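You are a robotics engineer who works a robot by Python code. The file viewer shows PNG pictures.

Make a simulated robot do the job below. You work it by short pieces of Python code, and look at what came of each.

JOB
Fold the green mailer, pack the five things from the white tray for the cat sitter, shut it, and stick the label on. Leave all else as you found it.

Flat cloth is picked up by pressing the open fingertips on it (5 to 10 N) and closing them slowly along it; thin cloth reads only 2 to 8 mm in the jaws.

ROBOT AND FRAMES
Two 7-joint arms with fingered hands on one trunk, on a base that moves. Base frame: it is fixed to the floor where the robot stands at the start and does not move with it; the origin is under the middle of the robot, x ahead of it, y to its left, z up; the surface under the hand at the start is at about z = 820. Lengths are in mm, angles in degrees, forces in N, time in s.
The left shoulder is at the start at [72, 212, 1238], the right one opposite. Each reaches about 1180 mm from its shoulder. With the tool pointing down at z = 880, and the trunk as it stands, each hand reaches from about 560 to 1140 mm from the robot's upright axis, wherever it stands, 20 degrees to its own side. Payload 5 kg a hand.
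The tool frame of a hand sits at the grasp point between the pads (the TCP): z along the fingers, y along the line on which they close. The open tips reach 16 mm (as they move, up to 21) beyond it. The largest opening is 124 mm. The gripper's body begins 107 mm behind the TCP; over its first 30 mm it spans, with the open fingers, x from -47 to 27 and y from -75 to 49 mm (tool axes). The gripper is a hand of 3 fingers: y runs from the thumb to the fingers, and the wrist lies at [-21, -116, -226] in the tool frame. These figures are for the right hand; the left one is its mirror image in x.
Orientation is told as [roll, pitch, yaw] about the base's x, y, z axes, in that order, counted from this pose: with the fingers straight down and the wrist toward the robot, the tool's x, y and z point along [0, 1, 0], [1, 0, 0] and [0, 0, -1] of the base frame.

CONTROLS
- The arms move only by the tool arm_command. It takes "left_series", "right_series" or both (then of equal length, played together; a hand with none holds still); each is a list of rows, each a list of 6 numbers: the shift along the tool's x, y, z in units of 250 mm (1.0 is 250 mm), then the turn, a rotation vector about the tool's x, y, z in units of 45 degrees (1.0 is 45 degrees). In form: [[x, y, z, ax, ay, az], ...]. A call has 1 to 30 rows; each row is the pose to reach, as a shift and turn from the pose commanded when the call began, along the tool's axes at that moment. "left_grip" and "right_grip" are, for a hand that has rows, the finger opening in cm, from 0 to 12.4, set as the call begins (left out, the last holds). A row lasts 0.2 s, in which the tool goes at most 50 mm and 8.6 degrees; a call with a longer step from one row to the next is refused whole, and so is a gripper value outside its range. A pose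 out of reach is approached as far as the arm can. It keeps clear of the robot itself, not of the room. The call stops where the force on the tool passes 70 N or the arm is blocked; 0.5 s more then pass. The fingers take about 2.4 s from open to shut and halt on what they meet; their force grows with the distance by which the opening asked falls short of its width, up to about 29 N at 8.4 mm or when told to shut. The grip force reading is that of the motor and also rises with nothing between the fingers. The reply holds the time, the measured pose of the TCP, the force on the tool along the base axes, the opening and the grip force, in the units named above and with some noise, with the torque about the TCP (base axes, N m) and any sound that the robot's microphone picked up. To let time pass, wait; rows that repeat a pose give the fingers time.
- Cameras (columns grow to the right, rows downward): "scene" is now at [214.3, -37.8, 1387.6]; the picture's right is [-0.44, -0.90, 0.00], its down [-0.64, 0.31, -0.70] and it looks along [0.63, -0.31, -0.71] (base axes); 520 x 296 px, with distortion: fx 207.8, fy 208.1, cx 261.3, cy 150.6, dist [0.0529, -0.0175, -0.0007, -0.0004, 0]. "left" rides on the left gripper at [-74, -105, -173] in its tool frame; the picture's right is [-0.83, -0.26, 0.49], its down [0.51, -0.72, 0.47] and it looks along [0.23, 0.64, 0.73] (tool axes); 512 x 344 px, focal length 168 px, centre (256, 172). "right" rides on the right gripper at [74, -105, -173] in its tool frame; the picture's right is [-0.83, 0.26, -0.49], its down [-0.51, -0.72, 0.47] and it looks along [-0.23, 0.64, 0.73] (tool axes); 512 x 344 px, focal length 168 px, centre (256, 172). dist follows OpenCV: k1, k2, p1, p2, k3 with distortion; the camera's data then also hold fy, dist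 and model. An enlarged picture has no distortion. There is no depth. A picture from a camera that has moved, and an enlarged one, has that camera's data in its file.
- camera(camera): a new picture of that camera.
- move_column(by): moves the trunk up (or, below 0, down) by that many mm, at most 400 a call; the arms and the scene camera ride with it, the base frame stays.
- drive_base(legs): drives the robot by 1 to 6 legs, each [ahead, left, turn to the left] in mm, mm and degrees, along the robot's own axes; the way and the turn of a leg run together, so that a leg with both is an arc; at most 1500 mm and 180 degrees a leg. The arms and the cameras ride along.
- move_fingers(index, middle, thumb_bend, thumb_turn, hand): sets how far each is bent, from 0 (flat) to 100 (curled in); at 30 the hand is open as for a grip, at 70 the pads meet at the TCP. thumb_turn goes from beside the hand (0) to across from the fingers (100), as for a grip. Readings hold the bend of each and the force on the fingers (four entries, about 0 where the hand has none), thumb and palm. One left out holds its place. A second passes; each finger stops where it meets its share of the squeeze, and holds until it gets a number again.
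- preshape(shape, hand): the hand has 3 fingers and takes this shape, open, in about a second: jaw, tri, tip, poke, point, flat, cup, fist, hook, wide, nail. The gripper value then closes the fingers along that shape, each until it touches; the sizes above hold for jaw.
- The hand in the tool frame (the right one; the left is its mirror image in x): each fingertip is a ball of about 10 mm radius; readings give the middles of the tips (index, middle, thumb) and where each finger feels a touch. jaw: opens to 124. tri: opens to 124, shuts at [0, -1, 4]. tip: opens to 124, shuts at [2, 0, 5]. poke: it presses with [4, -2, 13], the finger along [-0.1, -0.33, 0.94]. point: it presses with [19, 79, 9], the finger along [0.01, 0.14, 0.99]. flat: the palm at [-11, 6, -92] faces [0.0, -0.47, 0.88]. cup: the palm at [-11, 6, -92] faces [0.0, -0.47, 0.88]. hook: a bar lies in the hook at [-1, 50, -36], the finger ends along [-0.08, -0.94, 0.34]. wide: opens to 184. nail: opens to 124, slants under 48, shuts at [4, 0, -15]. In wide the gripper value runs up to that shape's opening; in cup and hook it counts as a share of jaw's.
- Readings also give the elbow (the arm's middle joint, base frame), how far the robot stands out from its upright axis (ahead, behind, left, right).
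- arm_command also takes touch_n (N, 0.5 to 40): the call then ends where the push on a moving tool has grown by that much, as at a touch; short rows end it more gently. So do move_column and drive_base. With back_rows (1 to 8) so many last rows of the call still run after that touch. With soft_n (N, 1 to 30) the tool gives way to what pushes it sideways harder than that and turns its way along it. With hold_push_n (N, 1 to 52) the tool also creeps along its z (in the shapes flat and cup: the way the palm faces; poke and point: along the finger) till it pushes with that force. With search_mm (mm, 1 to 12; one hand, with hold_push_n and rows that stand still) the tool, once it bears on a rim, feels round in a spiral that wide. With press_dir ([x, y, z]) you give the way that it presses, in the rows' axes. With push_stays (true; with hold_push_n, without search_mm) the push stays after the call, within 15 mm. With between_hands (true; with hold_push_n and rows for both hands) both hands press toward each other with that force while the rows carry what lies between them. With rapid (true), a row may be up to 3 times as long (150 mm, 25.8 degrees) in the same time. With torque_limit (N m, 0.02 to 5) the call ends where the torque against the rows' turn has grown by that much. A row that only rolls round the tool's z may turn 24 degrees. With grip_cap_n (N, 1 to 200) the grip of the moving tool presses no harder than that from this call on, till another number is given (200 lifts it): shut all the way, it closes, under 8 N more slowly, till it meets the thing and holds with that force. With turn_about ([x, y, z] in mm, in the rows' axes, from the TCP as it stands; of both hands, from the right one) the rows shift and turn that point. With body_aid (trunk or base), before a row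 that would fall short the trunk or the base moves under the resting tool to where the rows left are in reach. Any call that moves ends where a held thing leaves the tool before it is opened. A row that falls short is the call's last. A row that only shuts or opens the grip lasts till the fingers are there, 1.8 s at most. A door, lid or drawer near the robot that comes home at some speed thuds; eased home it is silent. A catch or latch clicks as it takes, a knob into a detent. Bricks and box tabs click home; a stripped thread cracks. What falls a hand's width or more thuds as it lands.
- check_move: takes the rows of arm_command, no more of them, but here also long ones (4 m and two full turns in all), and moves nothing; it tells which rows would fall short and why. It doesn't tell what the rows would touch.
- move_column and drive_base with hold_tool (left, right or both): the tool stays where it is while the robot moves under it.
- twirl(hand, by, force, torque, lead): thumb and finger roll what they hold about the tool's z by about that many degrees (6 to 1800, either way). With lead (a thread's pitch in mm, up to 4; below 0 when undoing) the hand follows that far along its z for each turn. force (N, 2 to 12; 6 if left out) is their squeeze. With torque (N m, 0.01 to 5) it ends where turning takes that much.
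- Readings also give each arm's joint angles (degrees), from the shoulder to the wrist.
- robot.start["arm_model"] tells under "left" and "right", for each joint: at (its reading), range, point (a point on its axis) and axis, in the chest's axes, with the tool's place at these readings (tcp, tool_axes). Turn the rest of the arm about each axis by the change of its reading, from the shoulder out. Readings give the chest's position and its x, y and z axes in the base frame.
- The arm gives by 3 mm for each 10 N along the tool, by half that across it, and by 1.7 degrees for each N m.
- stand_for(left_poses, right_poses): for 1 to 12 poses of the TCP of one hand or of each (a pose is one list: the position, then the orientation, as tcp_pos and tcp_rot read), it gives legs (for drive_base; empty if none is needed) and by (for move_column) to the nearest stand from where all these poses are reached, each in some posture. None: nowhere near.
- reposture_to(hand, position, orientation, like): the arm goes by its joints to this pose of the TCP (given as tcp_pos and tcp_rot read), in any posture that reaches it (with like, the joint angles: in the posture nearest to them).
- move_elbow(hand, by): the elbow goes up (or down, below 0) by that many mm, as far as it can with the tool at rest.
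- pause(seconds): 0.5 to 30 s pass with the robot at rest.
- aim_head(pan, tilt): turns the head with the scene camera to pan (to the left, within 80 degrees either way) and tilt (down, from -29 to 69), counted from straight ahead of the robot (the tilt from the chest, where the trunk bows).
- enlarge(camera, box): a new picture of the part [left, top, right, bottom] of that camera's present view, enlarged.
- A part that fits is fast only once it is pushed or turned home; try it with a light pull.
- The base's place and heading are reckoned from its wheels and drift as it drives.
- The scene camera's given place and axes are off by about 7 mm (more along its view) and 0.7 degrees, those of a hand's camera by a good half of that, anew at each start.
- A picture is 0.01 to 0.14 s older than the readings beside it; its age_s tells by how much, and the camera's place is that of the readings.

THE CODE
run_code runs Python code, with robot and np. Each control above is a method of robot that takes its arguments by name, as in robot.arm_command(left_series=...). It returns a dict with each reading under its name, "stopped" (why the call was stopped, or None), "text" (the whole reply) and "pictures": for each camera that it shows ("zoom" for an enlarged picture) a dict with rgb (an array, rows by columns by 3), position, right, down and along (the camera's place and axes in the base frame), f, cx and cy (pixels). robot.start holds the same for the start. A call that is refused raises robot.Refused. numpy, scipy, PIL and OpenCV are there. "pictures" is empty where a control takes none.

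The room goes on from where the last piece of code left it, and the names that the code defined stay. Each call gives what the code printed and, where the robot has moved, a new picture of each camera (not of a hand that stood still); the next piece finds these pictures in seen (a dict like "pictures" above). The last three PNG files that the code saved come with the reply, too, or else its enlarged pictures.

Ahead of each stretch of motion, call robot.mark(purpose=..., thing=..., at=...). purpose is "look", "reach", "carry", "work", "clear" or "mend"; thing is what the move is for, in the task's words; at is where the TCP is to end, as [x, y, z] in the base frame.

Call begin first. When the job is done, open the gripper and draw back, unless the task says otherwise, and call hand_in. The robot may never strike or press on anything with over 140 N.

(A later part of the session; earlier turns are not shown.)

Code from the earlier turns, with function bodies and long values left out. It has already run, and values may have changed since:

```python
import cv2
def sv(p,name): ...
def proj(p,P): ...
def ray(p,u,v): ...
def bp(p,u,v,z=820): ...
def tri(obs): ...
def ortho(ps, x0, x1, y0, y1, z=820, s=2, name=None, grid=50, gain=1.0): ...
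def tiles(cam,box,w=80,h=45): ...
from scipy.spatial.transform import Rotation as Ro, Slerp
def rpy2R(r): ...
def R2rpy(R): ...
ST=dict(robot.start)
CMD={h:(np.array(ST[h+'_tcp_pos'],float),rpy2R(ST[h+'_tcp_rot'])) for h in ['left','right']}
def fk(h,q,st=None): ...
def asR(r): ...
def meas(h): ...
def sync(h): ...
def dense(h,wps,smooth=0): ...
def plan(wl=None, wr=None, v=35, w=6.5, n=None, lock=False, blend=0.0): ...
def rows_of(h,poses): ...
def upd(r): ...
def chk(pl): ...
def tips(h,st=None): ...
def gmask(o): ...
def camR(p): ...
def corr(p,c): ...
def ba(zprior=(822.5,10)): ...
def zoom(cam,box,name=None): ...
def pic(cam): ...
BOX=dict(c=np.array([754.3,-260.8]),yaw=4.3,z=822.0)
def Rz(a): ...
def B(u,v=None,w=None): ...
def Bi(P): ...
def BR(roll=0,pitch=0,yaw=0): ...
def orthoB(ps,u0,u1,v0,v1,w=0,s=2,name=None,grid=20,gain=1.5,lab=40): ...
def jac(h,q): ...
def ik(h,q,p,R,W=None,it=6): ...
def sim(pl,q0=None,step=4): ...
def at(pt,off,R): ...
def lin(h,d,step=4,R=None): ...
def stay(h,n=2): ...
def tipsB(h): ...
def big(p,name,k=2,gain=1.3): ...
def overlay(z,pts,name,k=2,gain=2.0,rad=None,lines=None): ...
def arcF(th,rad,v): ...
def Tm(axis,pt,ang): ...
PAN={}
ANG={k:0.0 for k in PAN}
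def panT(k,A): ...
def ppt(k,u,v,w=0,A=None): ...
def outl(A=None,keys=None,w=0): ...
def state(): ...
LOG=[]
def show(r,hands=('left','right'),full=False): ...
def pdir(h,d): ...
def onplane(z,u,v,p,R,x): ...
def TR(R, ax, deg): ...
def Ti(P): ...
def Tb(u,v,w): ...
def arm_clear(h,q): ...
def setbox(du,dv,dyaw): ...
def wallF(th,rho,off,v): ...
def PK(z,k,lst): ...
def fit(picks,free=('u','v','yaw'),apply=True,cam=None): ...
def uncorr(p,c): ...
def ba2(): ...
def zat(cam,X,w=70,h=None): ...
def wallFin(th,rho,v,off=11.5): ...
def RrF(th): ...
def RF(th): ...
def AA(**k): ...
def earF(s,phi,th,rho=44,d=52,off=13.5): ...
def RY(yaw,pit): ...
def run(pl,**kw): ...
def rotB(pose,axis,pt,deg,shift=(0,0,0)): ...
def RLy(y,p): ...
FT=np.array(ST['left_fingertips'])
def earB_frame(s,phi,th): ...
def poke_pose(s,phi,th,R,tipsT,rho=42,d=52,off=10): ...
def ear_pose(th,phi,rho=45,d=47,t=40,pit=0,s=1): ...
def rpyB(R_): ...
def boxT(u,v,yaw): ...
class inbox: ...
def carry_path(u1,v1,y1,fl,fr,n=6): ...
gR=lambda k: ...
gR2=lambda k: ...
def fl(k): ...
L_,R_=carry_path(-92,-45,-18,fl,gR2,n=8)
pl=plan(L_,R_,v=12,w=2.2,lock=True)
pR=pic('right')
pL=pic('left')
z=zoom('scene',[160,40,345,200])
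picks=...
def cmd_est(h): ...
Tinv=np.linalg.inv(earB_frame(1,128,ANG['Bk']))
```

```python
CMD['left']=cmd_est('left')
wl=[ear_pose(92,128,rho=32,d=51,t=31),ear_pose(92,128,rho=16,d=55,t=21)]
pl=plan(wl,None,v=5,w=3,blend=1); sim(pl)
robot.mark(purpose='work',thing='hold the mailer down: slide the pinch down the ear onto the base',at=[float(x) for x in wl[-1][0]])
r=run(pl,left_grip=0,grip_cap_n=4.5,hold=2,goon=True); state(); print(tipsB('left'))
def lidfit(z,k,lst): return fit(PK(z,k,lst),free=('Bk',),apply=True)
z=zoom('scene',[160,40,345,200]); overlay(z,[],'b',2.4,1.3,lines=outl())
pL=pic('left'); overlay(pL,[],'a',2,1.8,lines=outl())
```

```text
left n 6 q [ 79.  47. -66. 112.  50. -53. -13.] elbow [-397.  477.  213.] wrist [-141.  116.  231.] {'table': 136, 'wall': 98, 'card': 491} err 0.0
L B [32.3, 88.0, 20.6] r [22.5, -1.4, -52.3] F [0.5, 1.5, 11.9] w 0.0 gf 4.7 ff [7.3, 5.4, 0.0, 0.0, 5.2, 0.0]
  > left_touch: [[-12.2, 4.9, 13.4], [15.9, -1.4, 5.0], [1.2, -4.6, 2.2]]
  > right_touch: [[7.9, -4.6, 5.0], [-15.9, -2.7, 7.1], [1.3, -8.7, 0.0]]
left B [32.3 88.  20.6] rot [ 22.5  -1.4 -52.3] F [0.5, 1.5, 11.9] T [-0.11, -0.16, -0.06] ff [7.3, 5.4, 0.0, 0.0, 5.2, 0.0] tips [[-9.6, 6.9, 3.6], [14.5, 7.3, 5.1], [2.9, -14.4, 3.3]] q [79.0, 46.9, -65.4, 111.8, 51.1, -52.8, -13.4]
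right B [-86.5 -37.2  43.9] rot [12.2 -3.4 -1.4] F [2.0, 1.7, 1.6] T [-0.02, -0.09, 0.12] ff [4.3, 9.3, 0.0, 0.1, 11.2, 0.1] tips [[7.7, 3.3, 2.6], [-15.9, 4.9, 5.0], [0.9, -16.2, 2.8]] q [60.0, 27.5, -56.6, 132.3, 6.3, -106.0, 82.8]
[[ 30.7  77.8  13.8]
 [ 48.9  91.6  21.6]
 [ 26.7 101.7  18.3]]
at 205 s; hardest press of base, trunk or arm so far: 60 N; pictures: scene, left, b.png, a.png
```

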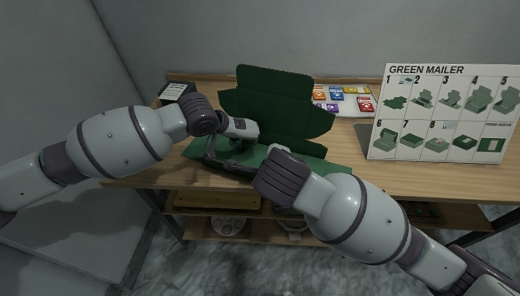

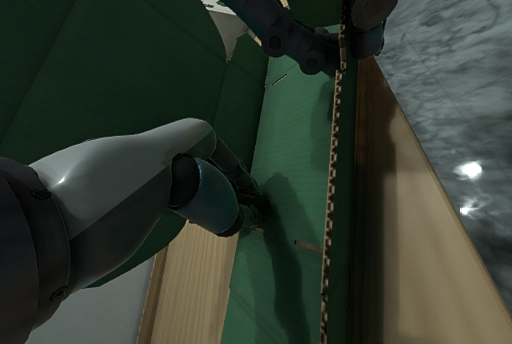

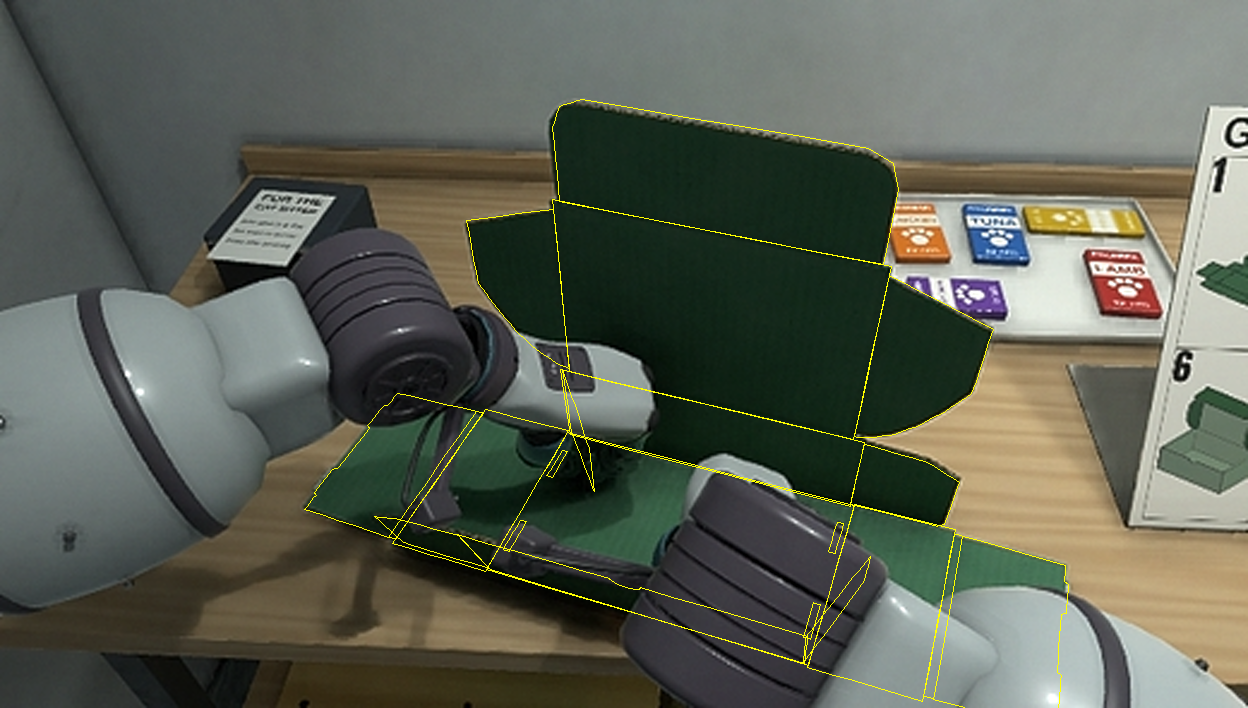

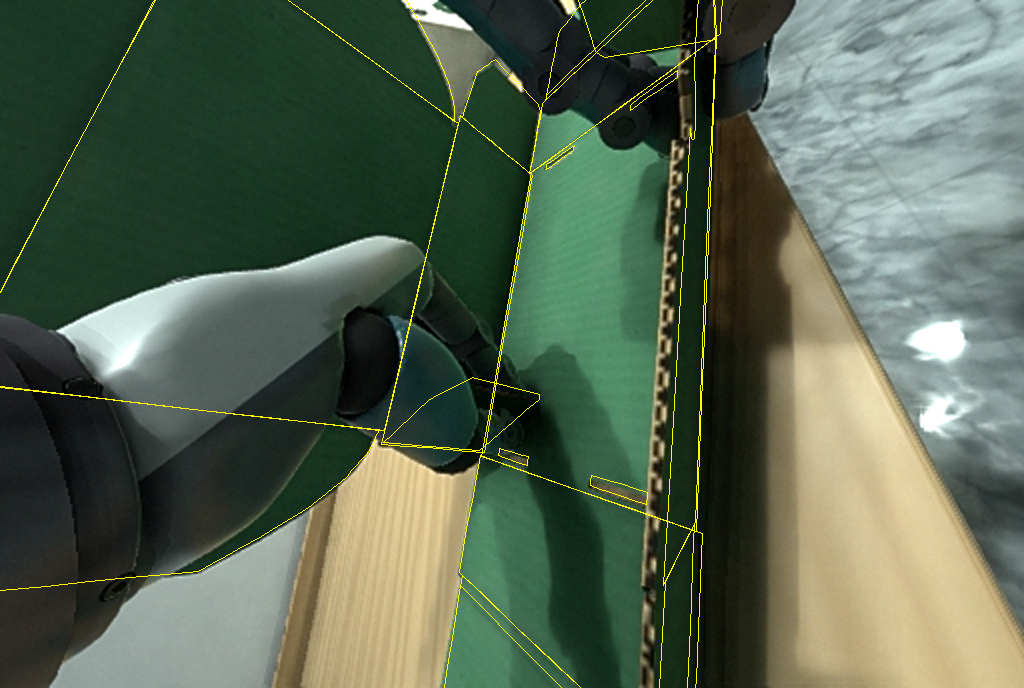

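```python
pl=lin('left',[6.3,4.9,2.0],step=2)
r=run(pl,hold=2); state(); print(tipsB('left'))
z=zoom('scene',[160,40,345,200]); overlay(z,[],'b',2.4,1.3,lines=outl())
```

```text
L B [35.8, 91.0, 21.4] r [22.2, -1.2, -52.4] F [-6.7, -2.1, 10.7] w 0.6 gf 4.9 ff [8.0, 2.5, 0.0, 0.0, 5.3, 0.0]
  > left_touch: [[-12.0, 4.2, 12.2], [15.9, -2.2, 4.4], [1.4, -5.3, 3.3]]
  > right_touch: [[8.2, -3.4, 4.9], [-16.2, -1.8, 7.1], [1.3, -9.1, 0.4]]
left B [35.8 91.  21.4] rot [ 22.2  -1.2 -52.4] F [-6.7, -2.1, 10.7] T [-0.04, 0.05, -0.05] ff [8.0, 2.5, 0.0, 0.0, 5.3, 0.0] tips [[-8.3, 5.4, 4.8], [14.5, 7.3, 5.1], [2.1, -14.4, 2.9]] q [79.5, 46.6, -65.4, 110.9, 52.2, -52.9, -14.2]
right B [-86.7 -37.2  43.9] rot [12.3 -3.3 -1.4] F [3.4, 2.8, 1.7] T [-0.01, -0.09, 0.1] ff [4.3, 9.4, 0.1, 0.0, 11.2, 0.1] tips [[7.7, 3.3, 2.6], [-15.9, 4.9, 5.0], [0.9, -16.2, 2.8]] q [60.0, 27.5, -56.6, 132.3, 6.2, -105.9, 82.8]
[[ 34.5  83.   13.9]
 [ 52.4  94.6  22.3]
 [ 29.4 104.2  19.2]]
at 207 s; hardest press of base, trunk or arm so far: 60 N; pictures: scene, left, b.png
```

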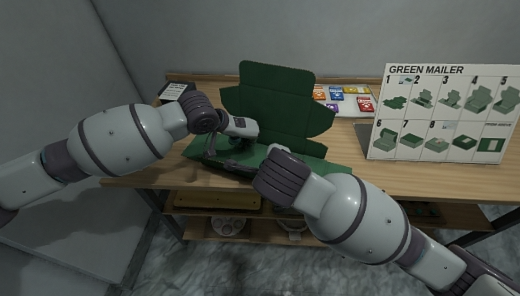

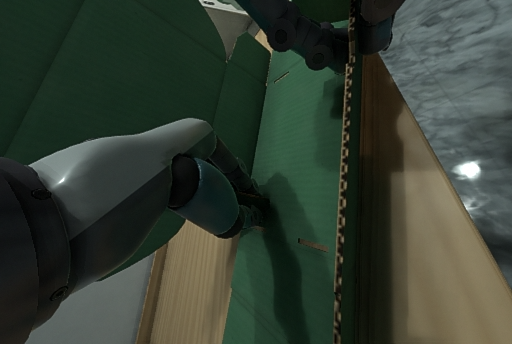

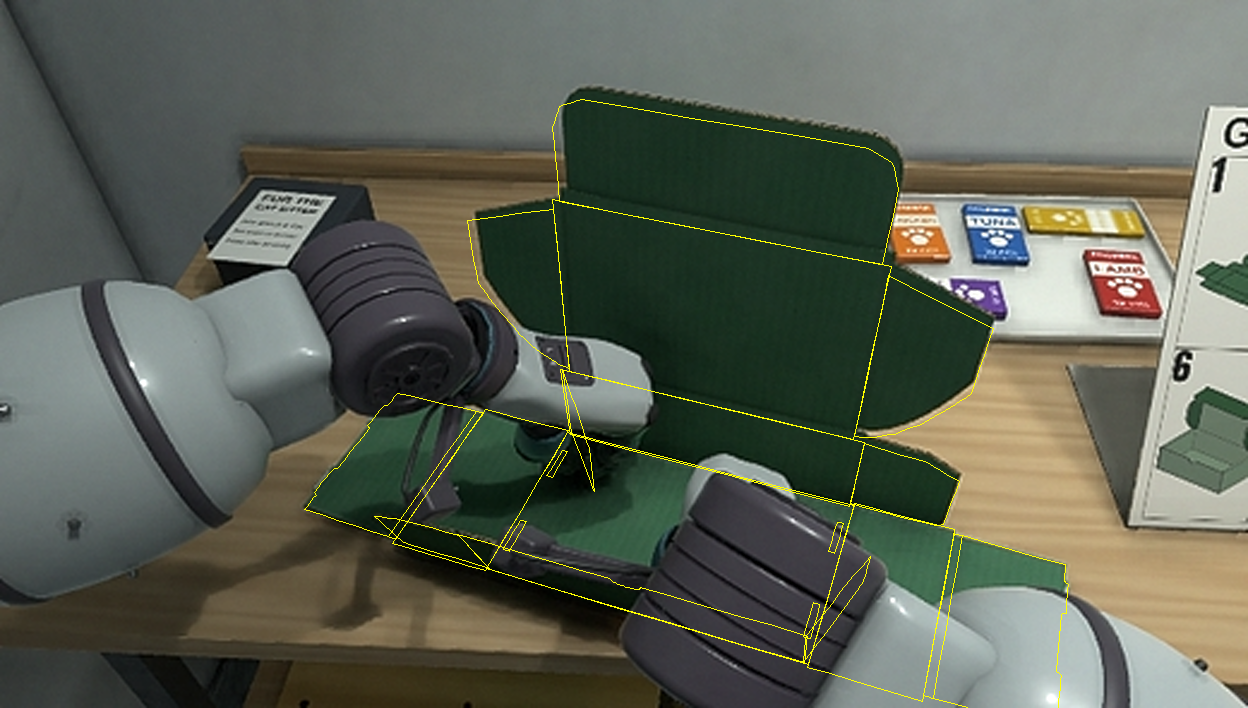

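```python
pl=lin('left',[4.0,3.1,1.8],step=1.5)
r=run(pl,hold=2,left_grip=0,grip_cap_n=3.5); state(); print(tipsB('left'))
z=zoom('scene',[160,40,345,200]); overlay(z,[],'b',2.4,1.3,lines=outl(AA(Bk=88)))
```

```text
L B [40.1, 94.2, 20.6] r [22.2, -1.2, -52.4] F [-5.3, -1.6, 7.4] w 0.9 gf 3.6 ff [3.6, 4.1, 0.0, 0.0, 4.6, 0.0]
  > left_touch: [[-12.8, 3.6, 12.0], [16.4, 0.0, 3.4], [0.5, -4.4, 3.8]]
  > right_touch: [[7.8, -5.3, 5.5], [-16.0, -1.7, 6.7], [0.7, -7.7, 1.4]]
left B [40.1 94.2 20.6] rot [ 22.2  -1.2 -52.4] F [-5.3, -1.6, 7.4] T [0.01, 0.03, -0.04] ff [3.6, 4.1, 0.0, 0.0, 4.6, 0.0] tips [[-8.5, 6.4, 5.0], [15.2, 7.3, 5.3], [2.1, -14.4, 2.9]] q [79.8, 46.4, -65.3, 110.0, 52.8, -52.8, -15.0]
right B [-86.4 -36.9  43.9] rot [12.3 -3.3 -1.4] F [3.3, 2.4, 1.4] T [0.0, -0.16, 0.09] ff [4.0, 10.1, 0.0, 0.1, 11.7, 0.1] tips [[7.7, 3.3, 2.6], [-15.9, 4.9, 5.0], [0.1, -16.4, 3.4]] q [60.0, 27.5, -56.6, 132.3, 6.3, -105.9, 82.8]
[[ 39.4  85.3  12.9]
 [ 57.3  98.2  21.6]
 [ 33.7 107.4  18.4]]
at 208 s; hardest press of base, trunk or arm so far: 60 N; pictures: scene, left, b.png
```

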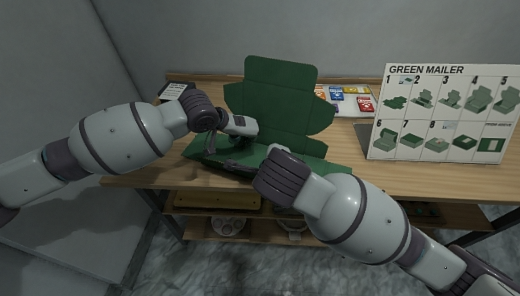

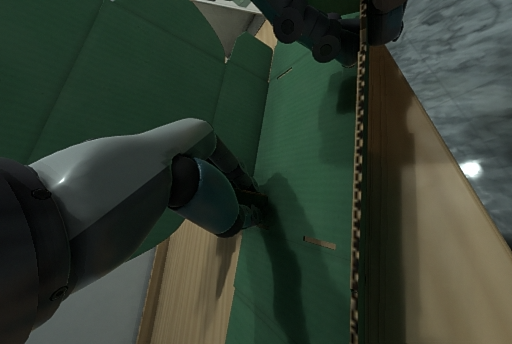

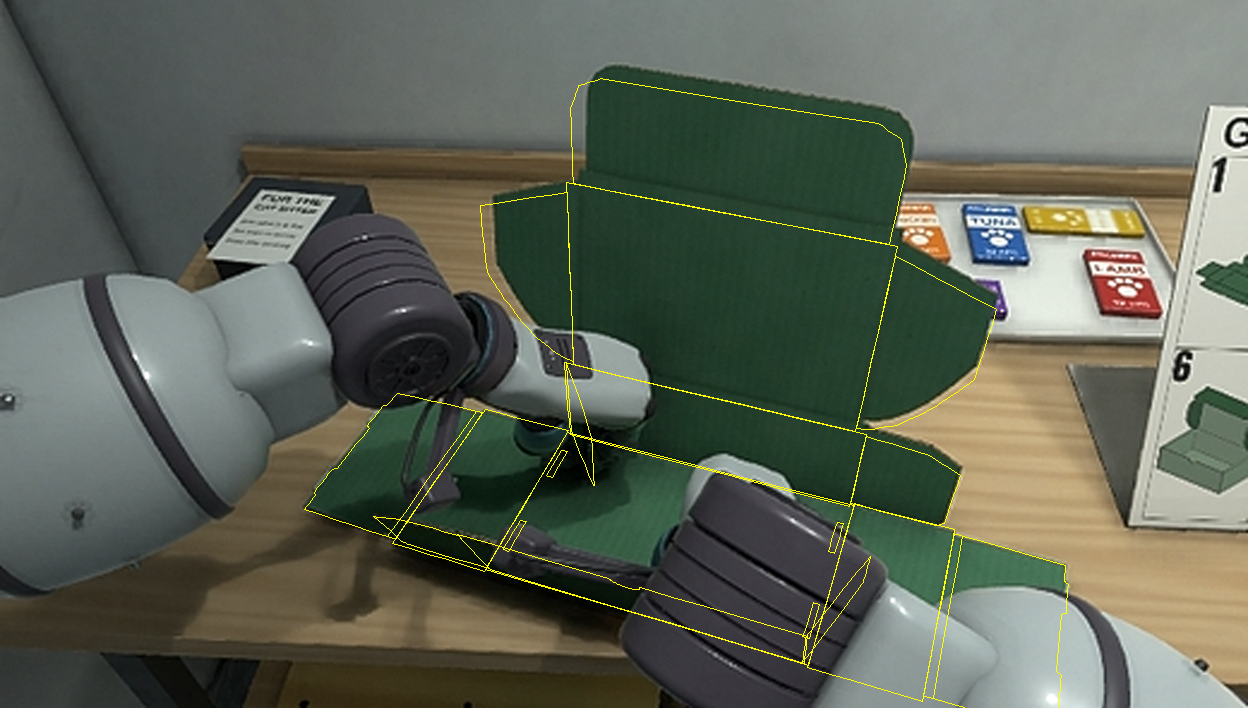

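```python
pl=lin('left',[-2.0,-1.3,0],step=0.5); pl={'left':pl['left']+[pl['left'][-1]]*3}
r=run(pl,left_grip=0,grip_cap_n=18,hold_push_n=24,press_dir=pdir('left',[0,0,-1]),push_stays=True); state(); print(tipsB('left'))
z=zoom('scene',[160,40,345,200]); overlay(z,[],'b',2.4,1.3,lines=outl(AA(Bk=88)))
```

```text
L B [43.2, 92.8, 21.2] r [22.6, -1.8, -52.1] F [2.1, -1.4, 23.9] w 0.3 gf 18.0 ff [29.2, 7.7, 0.0, 0.1, 19.5, 0.0]
  > left_touch: [[-12.7, 1.5, 10.4], [15.6, -0.3, 4.5], [1.1, -4.5, 4.3]]
  > right_touch: [[8.2, -5.4, 5.2], [-19.2, -2.0, 7.1], [0.9, -8.0, 0.9]]
left B [43.2 92.8 21.2] rot [ 22.6  -1.8 -52.1] F [2.1, -1.4, 23.9] T [-0.11, -0.07, 0.06] ff [29.2, 7.7, 0.0, 0.1, 19.5, 0.0] tips [[-8.3, 3.6, 3.8], [14.9, 6.6, 5.2], [2.2, -12.1, 2.8]] q [79.3, 46.3, -65.1, 110.0, 51.9, -52.2, -14.6]
right B [-86.8 -37.1  43.8] rot [12.4 -3.4 -1.4] F [3.5, 3.4, 1.3] T [-0.01, -0.15, 0.16] ff [4.0, 10.8, 0.0, 0.1, 11.6, 0.0] tips [[7.7, 3.3, 2.6], [-15.9, 4.9, 5.0], [0.1, -16.4, 3.4]] q [60.0, 27.5, -56.6, 132.3, 6.2, -105.8, 82.8]
[[ 40.7  86.   14.6]
 [ 59.7  97.3  22.3]
 [ 38.3 104.2  19.1]]
at 210 s; hardest press of base, trunk or arm so far: 60 N; pictures: scene, b.png
```

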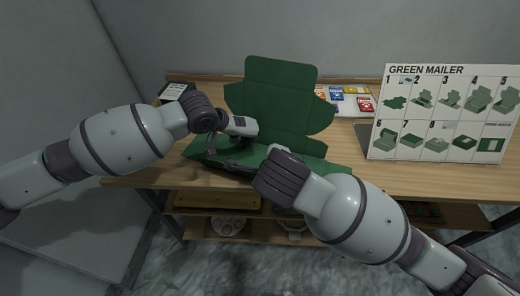

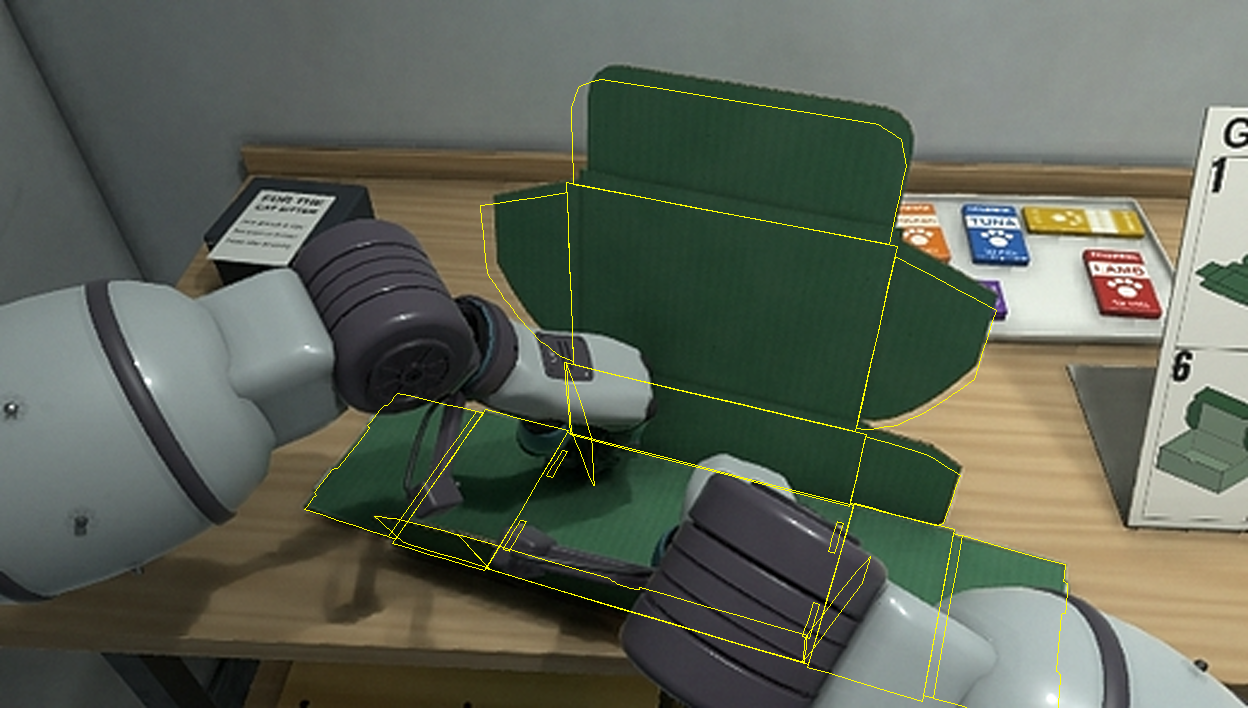

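```python
ANG['Bk']=85; ANG['F']=75
FTR=np.array(FT)*[-1,1,1]
def pokeR(phi,yaw,pit=-8,d=50): 
    R_=RY(yaw,pit); return (poke_pose(-1,phi,85,R_,FTR[:2],rho=40,d=d,off=10),R_)
for phi,yaw in [(-12,88),(0,88),(45,86),(90,82),(120,78),(146,74)]:
    P_,R_=pokeR(phi,yaw); print(phi,Bi(P_).round(0),[Bi(P_+R_@t).round(0).tolist() for t in FTR])
CMD['right']=cmd_est('right')
w1=[(B(-86,-39,60),None),(B(-78,-62,108),TR(RY(6,-3),'y',10)),(B(-40,-170,125),TR(RY(35,-5),'y',5)),(B(10,-270,105),RY(60,-8))]
pl1=plan(None,w1,v=30,w=7,blend=1); q_=sim(pl1)
pre=pokeR(-12,88)
w2=[(B(80,-335,55),RY(82,-8)),(B(108,-305,30),RY(88,-8)),pre]+[pokeR(ph,np.interp(ph,[0,146],[88,74])) for ph in np.linspace(0,146,14)]
q_=sim({'right':w2[:3]},q0=q_); q_=sim({'right':w2[3:]},q0=q_)
```

```text
-12 [ 102. -272.    6.] [[102.0, -170.0, 39.0], [121.0, -161.0, 33.0], [106.0, -252.0, 22.0]]
0 [  91. -278.    7.] [[92.0, -176.0, 40.0], [110.0, -166.0, 34.0], [95.0, -258.0, 23.0]]
45 [  42. -273.   11.] [[46.0, -171.0, 44.0], [65.0, -163.0, 38.0], [47.0, -253.0, 27.0]]
90 [  10. -241.   13.] [[21.0, -139.0, 46.0], [40.0, -132.0, 40.0], [16.0, -221.0, 30.0]]
120 [  -0. -216.   14.] [[18.0, -115.0, 47.0], [38.0, -109.0, 40.0], [8.0, -197.0, 30.0]]
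146 [   0. -193.   13.] [[25.0, -93.0, 46.0], [46.0, -89.0, 40.0], [9.0, -174.0, 29.0]]
right n 11 q [ 58.  72. -38. 127.  71. -50.   4.] elbow [-577. -718.  284.] wrist [-248. -423.  312.] {'table': 146, 'wall': 678, 'card': 278} err 0.1
right n 3 q [ 67.  59. -47.  98. 100. -59. -52.] elbow [-497. -667.  224.] wrist [ -95. -480.  214.] {'table': 134, 'wall': 1065, 'card': 96} err 0.1
right n 14 q [ 62.  61. -50. 119.  72. -48. -12.] elbow [-521. -675.  219.] wrist [-204. -364.  220.] {'table': 137, 'wall': 949, 'card': 106} err 0.3
at 210 s; hardest press of base, trunk or arm so far: 60 N; pictures: none, as the robot has not moved
```

```python
def pokeR(phi,yaw,pit=-8,d=50): 
    R_=RY(yaw,pit); return (poke_pose(-1,phi,85,R_,FTR[:2],rho=47,d=d,off=10),R_)
w1=[(B(-86,-39,62),None),(B(-78,-66,110),TR(RY(8,-3),'y',10)),(B(-45,-180,122),TR(RY(38,-5),'y',5)),(B(2,-292,98),RY(66,-8))]
pl1=plan(None,w1,v=30,w=7,blend=1)
first=[(CMD['right'][0]+np.array([0,0,dz]),CMD['right'][1]) for dz in (1,6)]
pl1={'right':first+pl1['right']}
robot.mark(purpose='reach',thing='right rear ear',at=[float(x) for x in pokeR(-12,88)[0]])
r=run(pl1,goon=True,right_grip=6.0,grip_cap_n=25)
r=robot.move_fingers(index=9,middle=9,thumb_bend=100,hand='right'); upd(r); state()
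z=zoom('scene',[160,40,345,200]); overlay(z,[],'b',2.4,1.3,lines=outl())
```

```text
R B [4.3, -291.8, 99.5] r [-0.1, -7.9, 65.8] F [0.0, 1.0, 0.7] w 60.0 gf 0.0 ff [0.0, 0.0, 0.0, 0.1, 0.0, 0.2]
  > left_touch: [[-12.2, 1.5, 10.9], [16.3, 0.0, 4.0], [1.1, -5.2, 4.0]]
left B [43.1 92.8 21.2] rot [ 22.6  -1.8 -52.1] F [2.7, -2.1, 23.9] T [-0.13, -0.02, 0.03] ff [29.7, 7.4, 0.0, 0.1, 19.5, 0.0] tips [[-8.3, 3.6, 3.8], [14.9, 6.6, 5.2], [2.2, -12.1, 2.8]] q [79.3, 46.3, -65.1, 110.0, 51.9, -52.2, -14.7]
right B [   4.3 -291.8   99.7] rot [-0.1 -7.9 65.8] F [-0.9, -0.3, -0.2] T [0.0, 0.02, -0.05] ff [0.0, 0.1, 0.0, 0.0, 0.1, 0.0] tips [[12.2, 88.5, -4.2], [-15.4, 91.5, 0.1], [13.7, 33.2, -29.5]] q [55.8, 74.5, -36.9, 125.3, 80.5, -47.6, -8.2]
at 215 s; hardest press of base, trunk or arm so far: 60 N; pictures: scene, right, b.png
```

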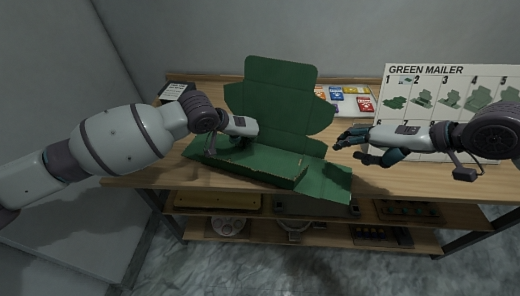

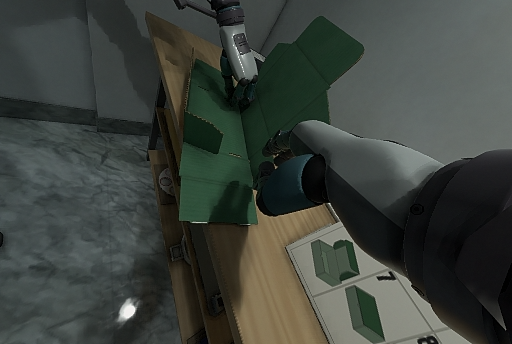

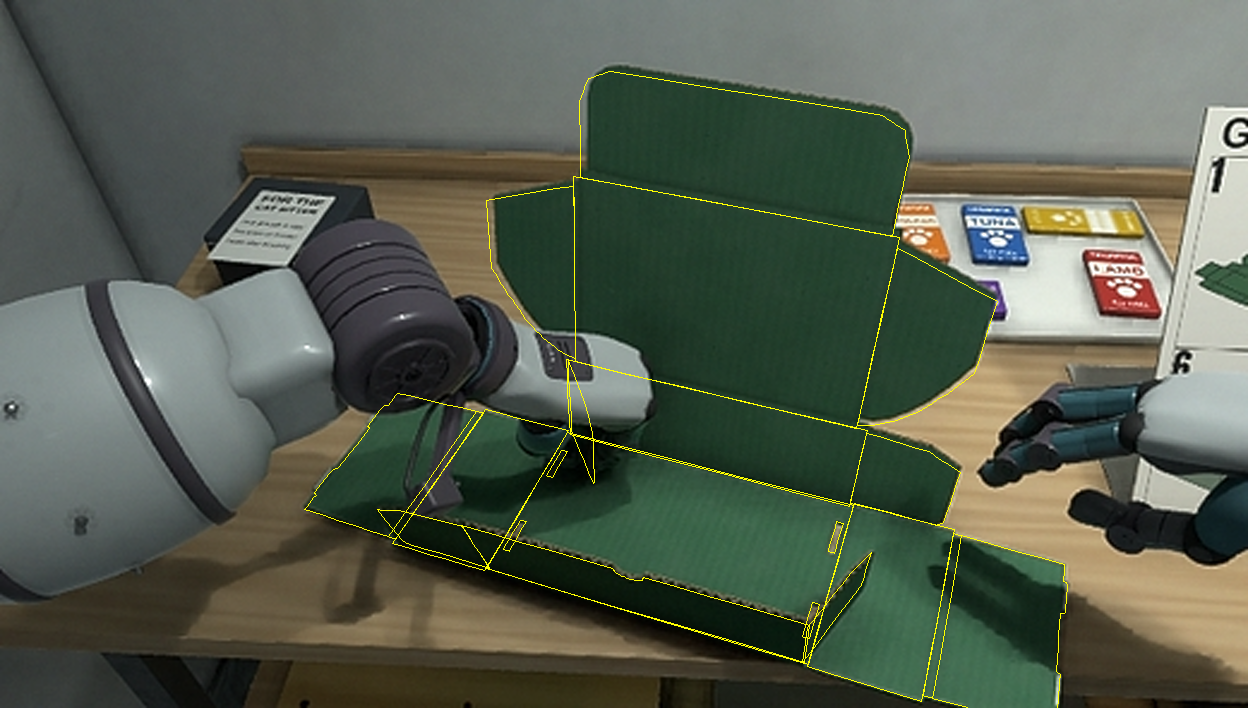

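```python
z3=zoom('right',[150,100,310,260]); 
edge=[np.array([Tb(-200,v,-2) for v in np.linspace(-600,400,21)])]
overlay(z3,[],'c',1.6,1.8,lines=outl(AA(Bk=84))+edge)
z2=zoom('scene',[270,130,370,215]); overlay(z2,[],'a',1.8,1.5,lines=outl(AA(Bk=84))+edge)
```

```text
at 215 s; hardest press of base, trunk or arm so far: 60 N; pictures: c.png, a.png
```

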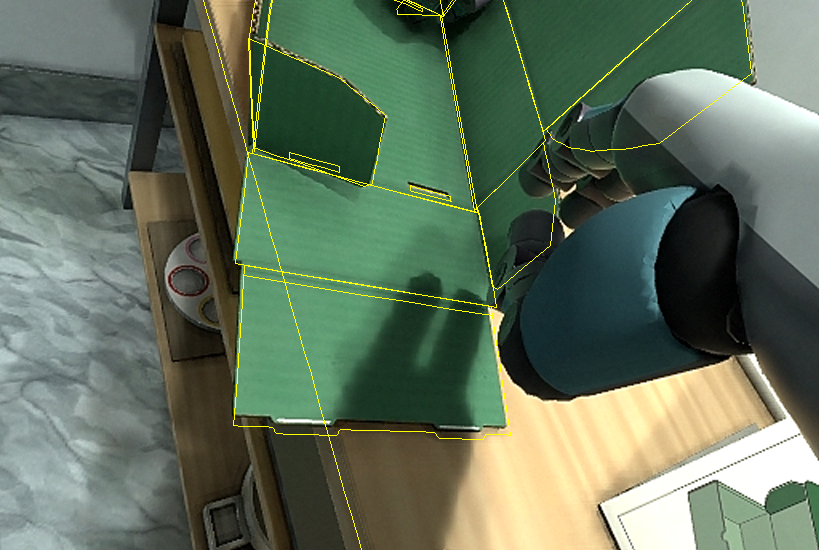

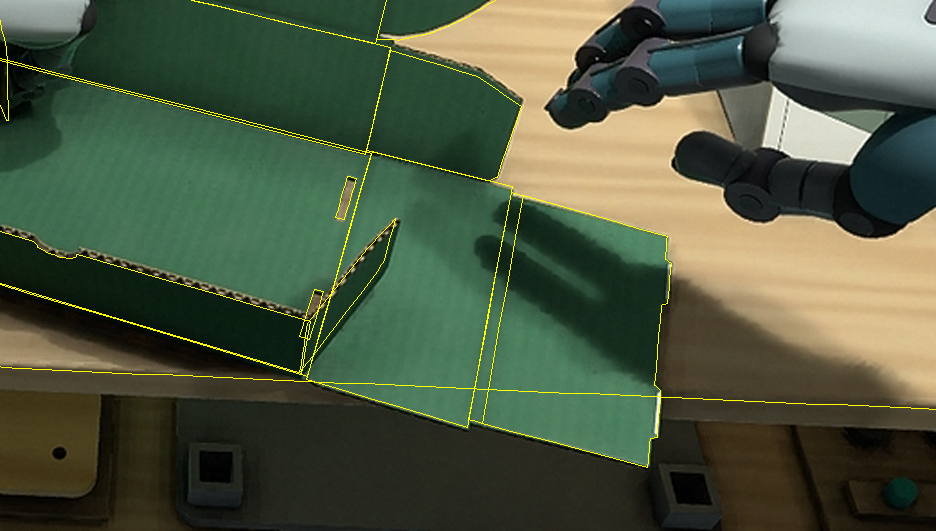

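```python
ANG['Bk']=84.5
FTR=np.array([[13,105,-17],[-15,112,-10],[13.7,33.2,-29.5]])
def pokeR(phi,yaw,pit=-8,d=50): 
    R_=RY(yaw,pit); return (poke_pose(-1,phi,84.5,R_,FTR[:2],rho=46,d=d,off=10),R_)
pre=pokeR(-10,86); print(Bi(pre[0]))
wa=[(B(70,-325,62),RY(80,-8)),(B(106,-303,26),RY(86,-8)),pre]
pa=plan(None,wa,v=26,w=6,blend=1)
pb=plan(None,None) if False else {'right':[pokeR(ph,np.interp(ph,[0,146],[86,82])) for ph in np.linspace(0,146,13)]}
pl={'right':pa['right']+pb['right']}; sim(pl)
print([Bi(p_+R_@FTR[0]).round(0).tolist() for p_,R_ in pl['right']])
robot.mark(purpose='work',thing='fold in the right rear ear',at=[float(x) for x in pl['right'][-1][0]])
r=run(pl); state(); print(tipsB('right'))
z=zoom('scene',[160,40,345,200]); overlay(z,[],'b',2.4,1.3,lines=outl(AA(eBR=144)))
pR=pic('right'); overlay(pR,[],'c',2,1.8,lines=outl(AA(eBR=144)))
```

```text
[ 106.93890055 -271.00605997   13.05595222]
right n 20 q [ 61.  57. -44. 114.  82. -55. -27.] elbow [-512. -661.  199.] wrist [-169. -381.  228.] {'table': 133, 'wall': 965, 'card': 99} err 0.2
[[46.0, -202.0, 120.0], [59.0, -210.0, 108.0], [70.0, -216.0, 97.0], [82.0, -214.0, 83.0], [92.0, -205.0, 68.0], [98.0, -190.0, 55.0], [101.0, -169.0, 45.0], [93.0, -174.0, 45.0], [81.0, -178.0, 46.0], [68.0, -179.0, 48.0], [54.0, -176.0, 49.0], [42.0, -171.0, 50.0], [31.0, -162.0, 51.0], [23.0, -150.0, 52.0], [18.0, -140.0, 52.0], [16.0, -132.0, 53.0], [14.0, -123.0, 53.0], [14.0, -114.0, 53.0], [16.0, -105.0, 53.0], [19.0, -95.0, 52.0]]
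R B [15.8, -197.5, 21.0] r [0.0, -7.9, 82.3] F [-1.4, 0.3, 0.3] w 63.3 gf 1.1 ff [0.0, 1.0, 0.0, 0.0, 0.1, 0.0]
  > left_touch: [[-12.0, 2.0, 10.1], [15.9, -0.1, 4.1], [1.6, -5.6, 3.9]]
  > right_touch: [-, [-23.7, 122.0, -0.6], -]
left B [43.1 92.8 21.2] rot [ 22.6  -1.8 -52.1] F [2.2, -1.0, 22.8] T [-0.12, -0.03, 0.06] ff [29.3, 7.2, 0.1, 0.0, 19.5, 0.0] tips [[-8.3, 3.6, 3.8], [14.9, 6.6, 5.2], [2.2, -12.1, 2.8]] q [79.3, 46.3, -65.1, 110.0, 52.0, -52.2, -14.7]
right B [  15.8 -197.5   21. ] rot [ 0.  -7.9 82.3] F [-1.4, 0.3, 0.3] T [0.0, -0.03, 0.09] ff [0.0, 1.0, 0.0, 0.0, 0.1, 0.0] tips [[12.4, 106.5, -16.5], [-18.1, 111.7, -6.1], [-2.1, 29.7, -15.9]] q [60.8, 57.3, -44.2, 114.2, 82.3, -54.8, -27.3]
[[  17.3  -93.5   52. ]
 [  48.4  -91.1   42.4]
 [  21.5 -170.8   40.8]]
at 220 s; hardest press of base, trunk or arm so far: 60 N; pictures: scene, right, b.png, c.png
```

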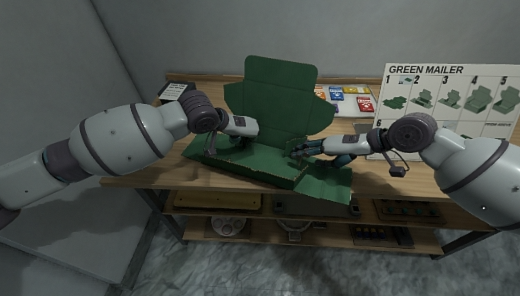

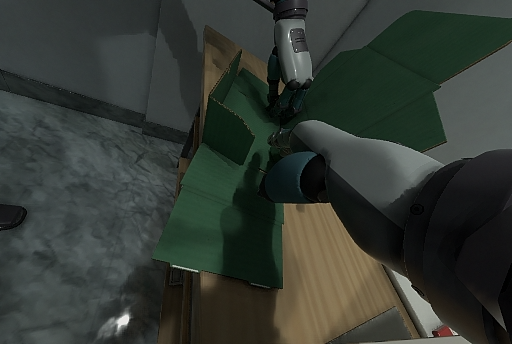

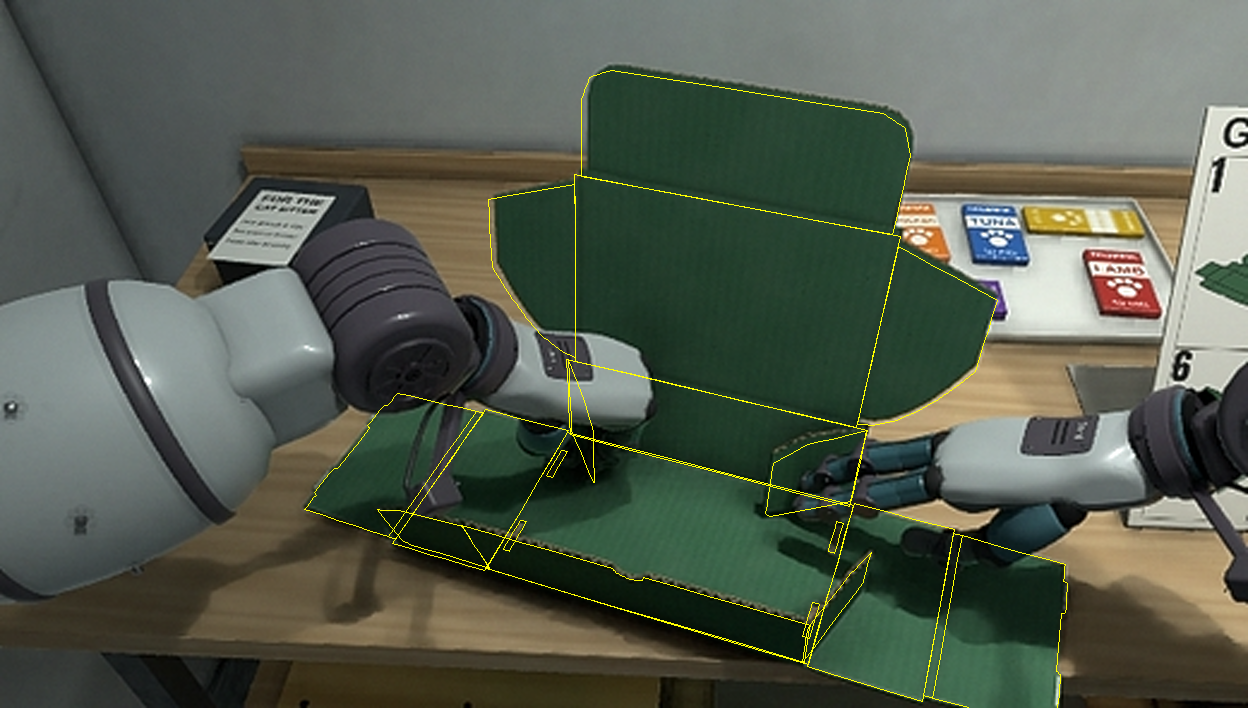

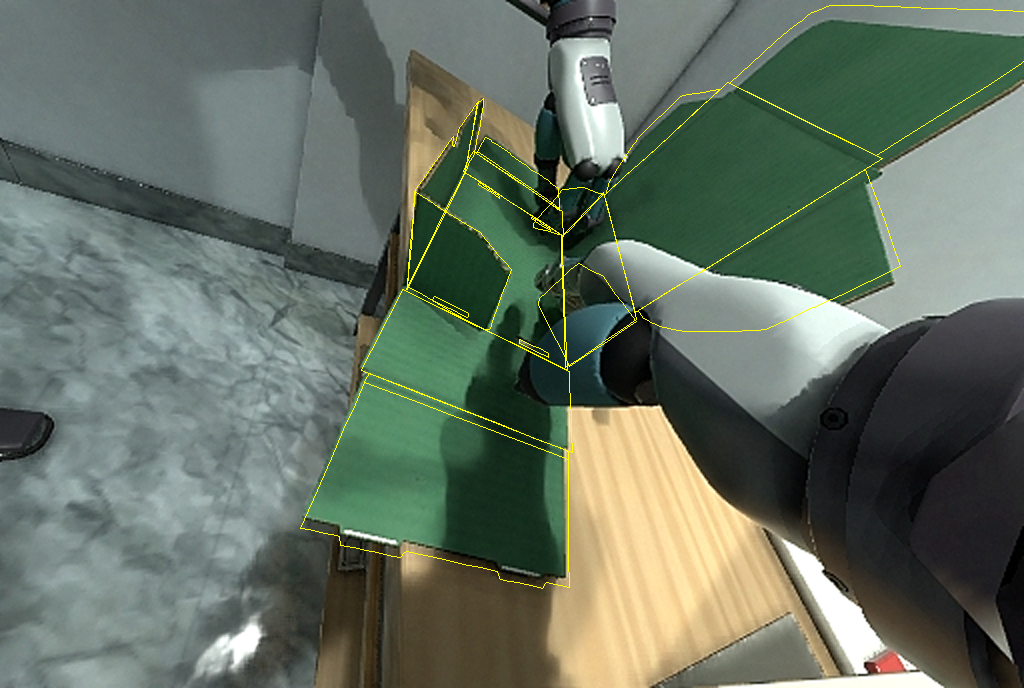

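```python
z2=zoom('scene',[275,125,375,180]); 
P_,R_=meas('right')
def ray(z,px,py): 
    d=np.array(z['along'])+np.array(z['right'])*(px-z['cx'])/z['f']+np.array(z['down'])*(py-z['cy'])/z['f']; return np.array(z['position']),d/np.linalg.norm(d)
def toolplane(z,px,py,pose,x):
    o,d=ray(z,px,py); o=pose[1].T@(o-pose[0]); d=pose[1].T@d; t=(x-o[0])/d[0]; return (o+t*d).round(0)
overlay(z2,[P_+R_@t for t in np.array(ST['right_fingertips'])],'a',2,1.8)
# older picture of the left hand at 55 mm opening, and shut (same camera place)
zz=zoom('scene',[205,80,295,145])
def logpose(txt,h):
    import re
    g=lambda k: np.array(eval(re.search(h+'_'+k+r': (\[.*?\])',txt).group(1)))
    return g('tcp_pos'),rpy2R(g('tcp_rot'))
t55=[t for t in LOG if 'left_grip_width: 54.9' in t][-1]; tsh=[t for t in LOG if 'left_grip_width: 32.8' in t][-1]
for nm,t,lst in [('open55',t55,[(425,80,-12),(478,225,-18),(479,298,-18),(478,330,-9),(232,25,0),(245,172,0),(267,270,-10),(313,315,0)]),('shut',tsh,[(420,88,-12),(423,240,-18),(416,308,-18),(410,340,-9),(228,38,0),(266,190,0),(312,285,-10)])]:
    ps_=logpose(t,'left'); print(nm,[toolplane(zz,a/2,b/2,ps_,x).tolist() for a,b,x in lst])
print(ST['right_bend'])
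```

```text
open55 [[-12.0, 37.0, -97.0], [-18.0, 51.0, -42.0], [-18.0, 46.0, -12.0], [-9.0, 39.0, 5.0], [0.0, -45.0, -118.0], [0.0, -54.0, -59.0], [-10.0, -49.0, -21.0], [0.0, -39.0, 3.0]]
shut [[-12.0, 38.0, -98.0], [-18.0, 30.0, -41.0], [-18.0, 21.0, -12.0], [-9.0, 11.0, 6.0], [0.0, -43.0, -117.0], [0.0, -43.0, -56.0], [-10.0, -27.0, -19.0]]
[8.0, 11.0, 100.0, 91.0]
at 220 s; hardest press of base, trunk or arm so far: 60 N; pictures: a.png
```

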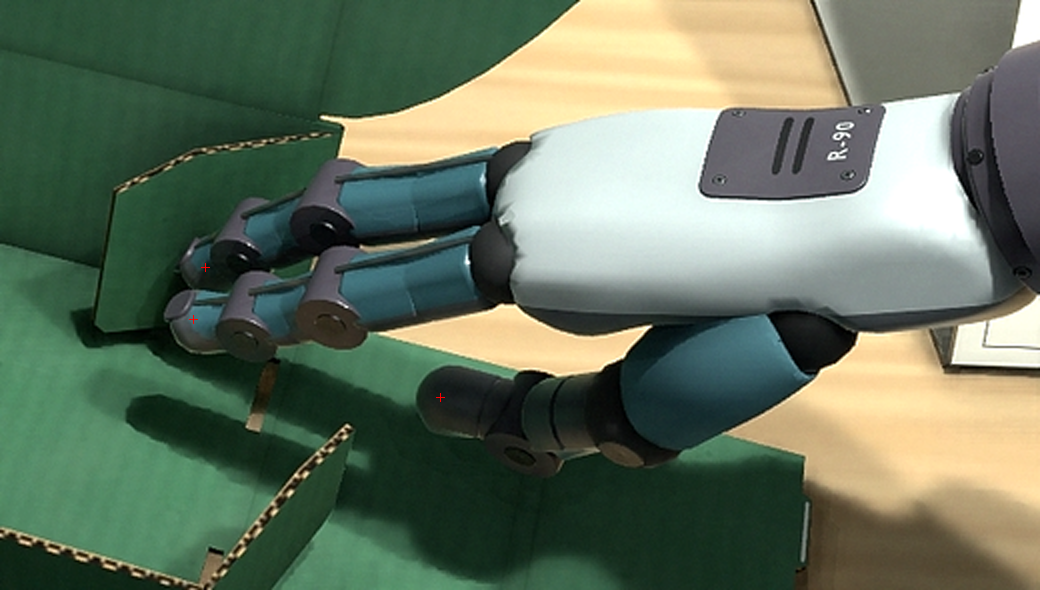

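```python
def ray(p,u,v):
    if p.get('dist') is not None and np.any(p['dist']):
        K=np.array([[p['f'],0,p['cx']],[0,p.get('fy',p['f']),p['cy']],[0,0,1.]])
        x_,y_=cv2.undistortPoints(np.array([[[u,v]]],float),K,np.array(p['dist'],float))[0,0]
    else: x_,y_=(u-p['cx'])/p['f'],(v-p['cy'])/p.get('fy',p['f'])
    d=np.array(p['along'])+np.array(p['right'])*x_+np.array(p['down'])*y_
    return d/np.linalg.norm(d)
def toolplane(z,px,py,pose,x):
    o,d=np.array(z['position']),ray(z,px,py); o=pose[1].T@(o-pose[0]); d=pose[1].T@d; t=(x-o[0])/d[0]; return (o+t*d).round(0)
ps=pic('scene'); X=B(10,20,0); print(bp(ps,*proj(ps,X)[0],X[2])-X, bp(z2,*proj(z2,X)[0],X[2])-X)
pose=meas('right')
print([toolplane(z2,a/2,b/2,pose,x).tolist() for a,b,x in [(492,262,12),(325,325,22),(243,338,21),(195,320,12.4)]])
print([toolplane(z2,a/2,b/2,pose,x).tolist() for a,b,x in [(510,170,-13),(325,230,-6),(240,260,-8),(205,267,-18)]])
print([toolplane(z2,a/2,b/2,pose,x).tolist() for a,b,x in [(815,340,0),(640,440,0),(520,455,8),(440,397,-2)]])
```

```text
[1.13686838e-13 1.70530257e-13 0.00000000e+00] [1.13686838e-13 5.68434189e-14 0.00000000e+00]
[[12.0, 37.0, -93.0], [22.0, 70.0, -51.0], [21.0, 90.0, -29.0], [12.0, 105.0, -16.0]]
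[[-13.0, 43.0, -103.0], [-6.0, 82.0, -57.0], [-8.0, 101.0, -27.0], [-18.0, 111.0, -6.0]]
[[0.0, -47.0, -104.0], [-0.0, -25.0, -39.0], [8.0, 2.0, -19.0], [-2.0, 29.0, -16.0]]
at 220 s; hardest press of base, trunk or arm so far: 60 N; pictures: none, as the robot has not moved
```

```python
MID=np.array([-17,111.7,-6.5])
FSK={'mid':[(-13,43,-103),(-15,82,-57),(-16,101,-27),tuple(MID)],'idx':[(12,37,-93),(12,70,-51),(12,90,-29),(12.4,106.5,-16.5)],'thb':[(0,-47,-104),(0,-25,-39),(-1,2,-19),(-2,29.7,-16)]}
def skel(S,pose,n=5):
    out={}
    for k,pts in S.items():
        pts=np.array(pts,float); q=np.concatenate([np.linspace(pts[i],pts[i+1],n) for i in range(len(pts)-1)]); out[k]=pose[0]+q@pose[1].T
    return out
def d_table(P):
    T=np.array([Ti(p_) for p_ in P]); du=np.maximum(-200-T[:,0],0); dw=np.maximum(T[:,2]+2,0); return np.hypot(du,dw).min()
def d_panel(P,k,A):
    T=np.linalg.inv(panT(k,A)); Q=np.array([(T@np.r_[Bi(p_),1])[:3] for p_ in P]); pts=np.array(PAN[k][3],float); lo,hi=pts.min(0),pts.max(0)
    d=np.maximum(np.maximum(lo-Q[:,:2],Q[:,:2]-hi),0); dz=np.maximum(np.abs(Q[:,2]+1.25)-1.25,0); return np.sqrt((d**2).sum(1)+dz**2).min()
def Rside(s,pit,roll,yaw=90):
    Q=Ro.from_rotvec(Rz(BOX['yaw'])@np.array([0,1,0.])*np.radians(-roll)).as_matrix(); return Q@RY(-s*yaw,pit)
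def tip_at(u,v,w,R_,off=MID): return (at(B(u,v,w),off,R_),R_)
def arc(s,th,sc,n,u,R_,off=MID):
    t=np.radians(th); v=124+sc*np.cos(t)+n*np.sin(t); w=-1.25+sc*np.sin(t)-n*np.cos(t); return tip_at(u,s*v,w,R_,off)
Rin=Rside(-1,-20,28,88); print(rpyB(Rin),(Rz(-BOX['yaw'])@Rin).round(2))
wA=[(CMD['right'][0]+Rz(BOX['yaw'])@np.array([-8,-70,2.]),RY(84,-9)),tip_at(-14,-255,42,Rside(-1,-14,12,86)),tip_at(-44,-311,18,Rside(-1,-18,24,88)),tip_at(-47,-312,-19,Rin)]
plA=plan(None,wA,v=24,w=5,blend=1); q_=sim(plA)
for pose in plA['right']:
    S=skel(FSK,pose); print(Bi(pose[0]+pose[1]@MID).round(0),{k:(int(d_table(v)),int(d_panel(v,'iR',ANG))) for k,v in S.items()})
wB=[tip_at(-47,-279,-19,Rin),arc(-1,10,153,17,-47,Rin),arc(-1,22,149,14,-42,Rside(-1,-20,24,88)),arc(-1,38,143,11.5,-20,Rside(-1,-20,12,89)),arc(-1,55,138,11.3,8,Rside(-1,-20,2,90))]
q_=sim({'right':wB},q0=q_)
for pose,th in zip(wB,(0,10,22,38,55)):
    S=skel(FSK,pose); print(th,Bi(pose[0]+pose[1]@MID).round(0),Bi(S['idx'][-1]).round(0),{k:(int(d_table(v)),round(d_panel(v,'iR',AA(oR=th)),1)) for k,v in S.items()})
```

```text
[-29.7 -18.5  98. ] [[-0.88 -0.13  0.45]
 [ 0.03  0.94  0.34]
 [-0.47  0.32 -0.82]]
right n 12 q [  92.   89. -107.  116.  164.  -19. -143.] elbow [-657. -749.  390.] wrist [-354. -581.  113.] {'table': 115, 'wall': 988, 'card': 174} err 30.7
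[  44. -114.   44.] {'mid': (46, 103), 'idx': (55, 96), 'thb': (42, 40)}
[  40. -137.   45.] {'mid': (47, 85), 'idx': (56, 82), 'thb': (43, 41)}
[  35. -159.   46.] {'mid': (47, 68), 'idx': (56, 70), 'thb': (42, 40)}
[  25. -181.   46.] {'mid': (47, 54), 'idx': (55, 58), 'thb': (39, 37)}
[  14. -202.   45.] {'mid': (47, 45), 'idx': (53, 51), 'thb': (35, 35)}
[   3. -224.   44.] {'mid': (45, 43), 'idx': (50, 48), 'thb': (31, 35)}
[  -8. -245.   42.] {'mid': (43, 41), 'idx': (46, 44), 'thb': (30, 45)}
[ -19. -265.   37.] {'mid': (38, 36), 'idx': (42, 37), 'thb': (31, 60)}
[ -30. -286.   29.] {'mid': (31, 29), 'idx': (42, 27), 'thb': (37, 77)}
[ -40. -302.   18.] {'mid': (24, 22), 'idx': (47, 23), 'thb': (46, 93)}
[ -45. -310.    2.] {'mid': (20, 20), 'idx': (51, 27), 'thb': (51, 102)}
[ -47. -312.  -19.] {'mid': (22, 27), 'idx': (53, 38), 'thb': (52, 110)}
right n 5 q [ 46.  75. -34. 114. 121. -46. -66.] elbow [-614. -729.  293.] wrist [-224. -528.  233.] {'table': 106, 'wall': 1112, 'card': 215} err 0.8
0 [ -47. -279.  -19.] [ -77. -286.  -26.] {'mid': (13, np.float64(7.1)), 'idx': (44, np.float64(22.4)), 'thb': (42, np.float64(80.8))}
10 [ -47. -278.    9.] [ -77. -285.    1.] {'mid': (16, np.float64(8.5)), 'idx': (43, np.float64(23.8)), 'thb': (42, np.float64(82.2))}
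22 [ -42. -267.   42.] [ -72. -275.   36.] {'mid': (43, np.float64(7.8)), 'idx': (52, np.float64(20.2)), 'thb': (40, np.float64(81.3))}
38 [ -20. -244.   78.] [ -50. -252.   79.] {'mid': (79, np.float64(8.9)), 'idx': (81, np.float64(14.0)), 'thb': (54, np.float64(81.4))}
55 [   8. -212.  105.] [ -22. -221.  112.] {'mid': (107, np.float64(9.9)), 'idx': (113, np.float64(13.0)), 'thb': (80, np.float64(87.0))}
at 220 s; hardest press of base, trunk or arm so far: 60 N; pictures: none, as the robot has not moved
```

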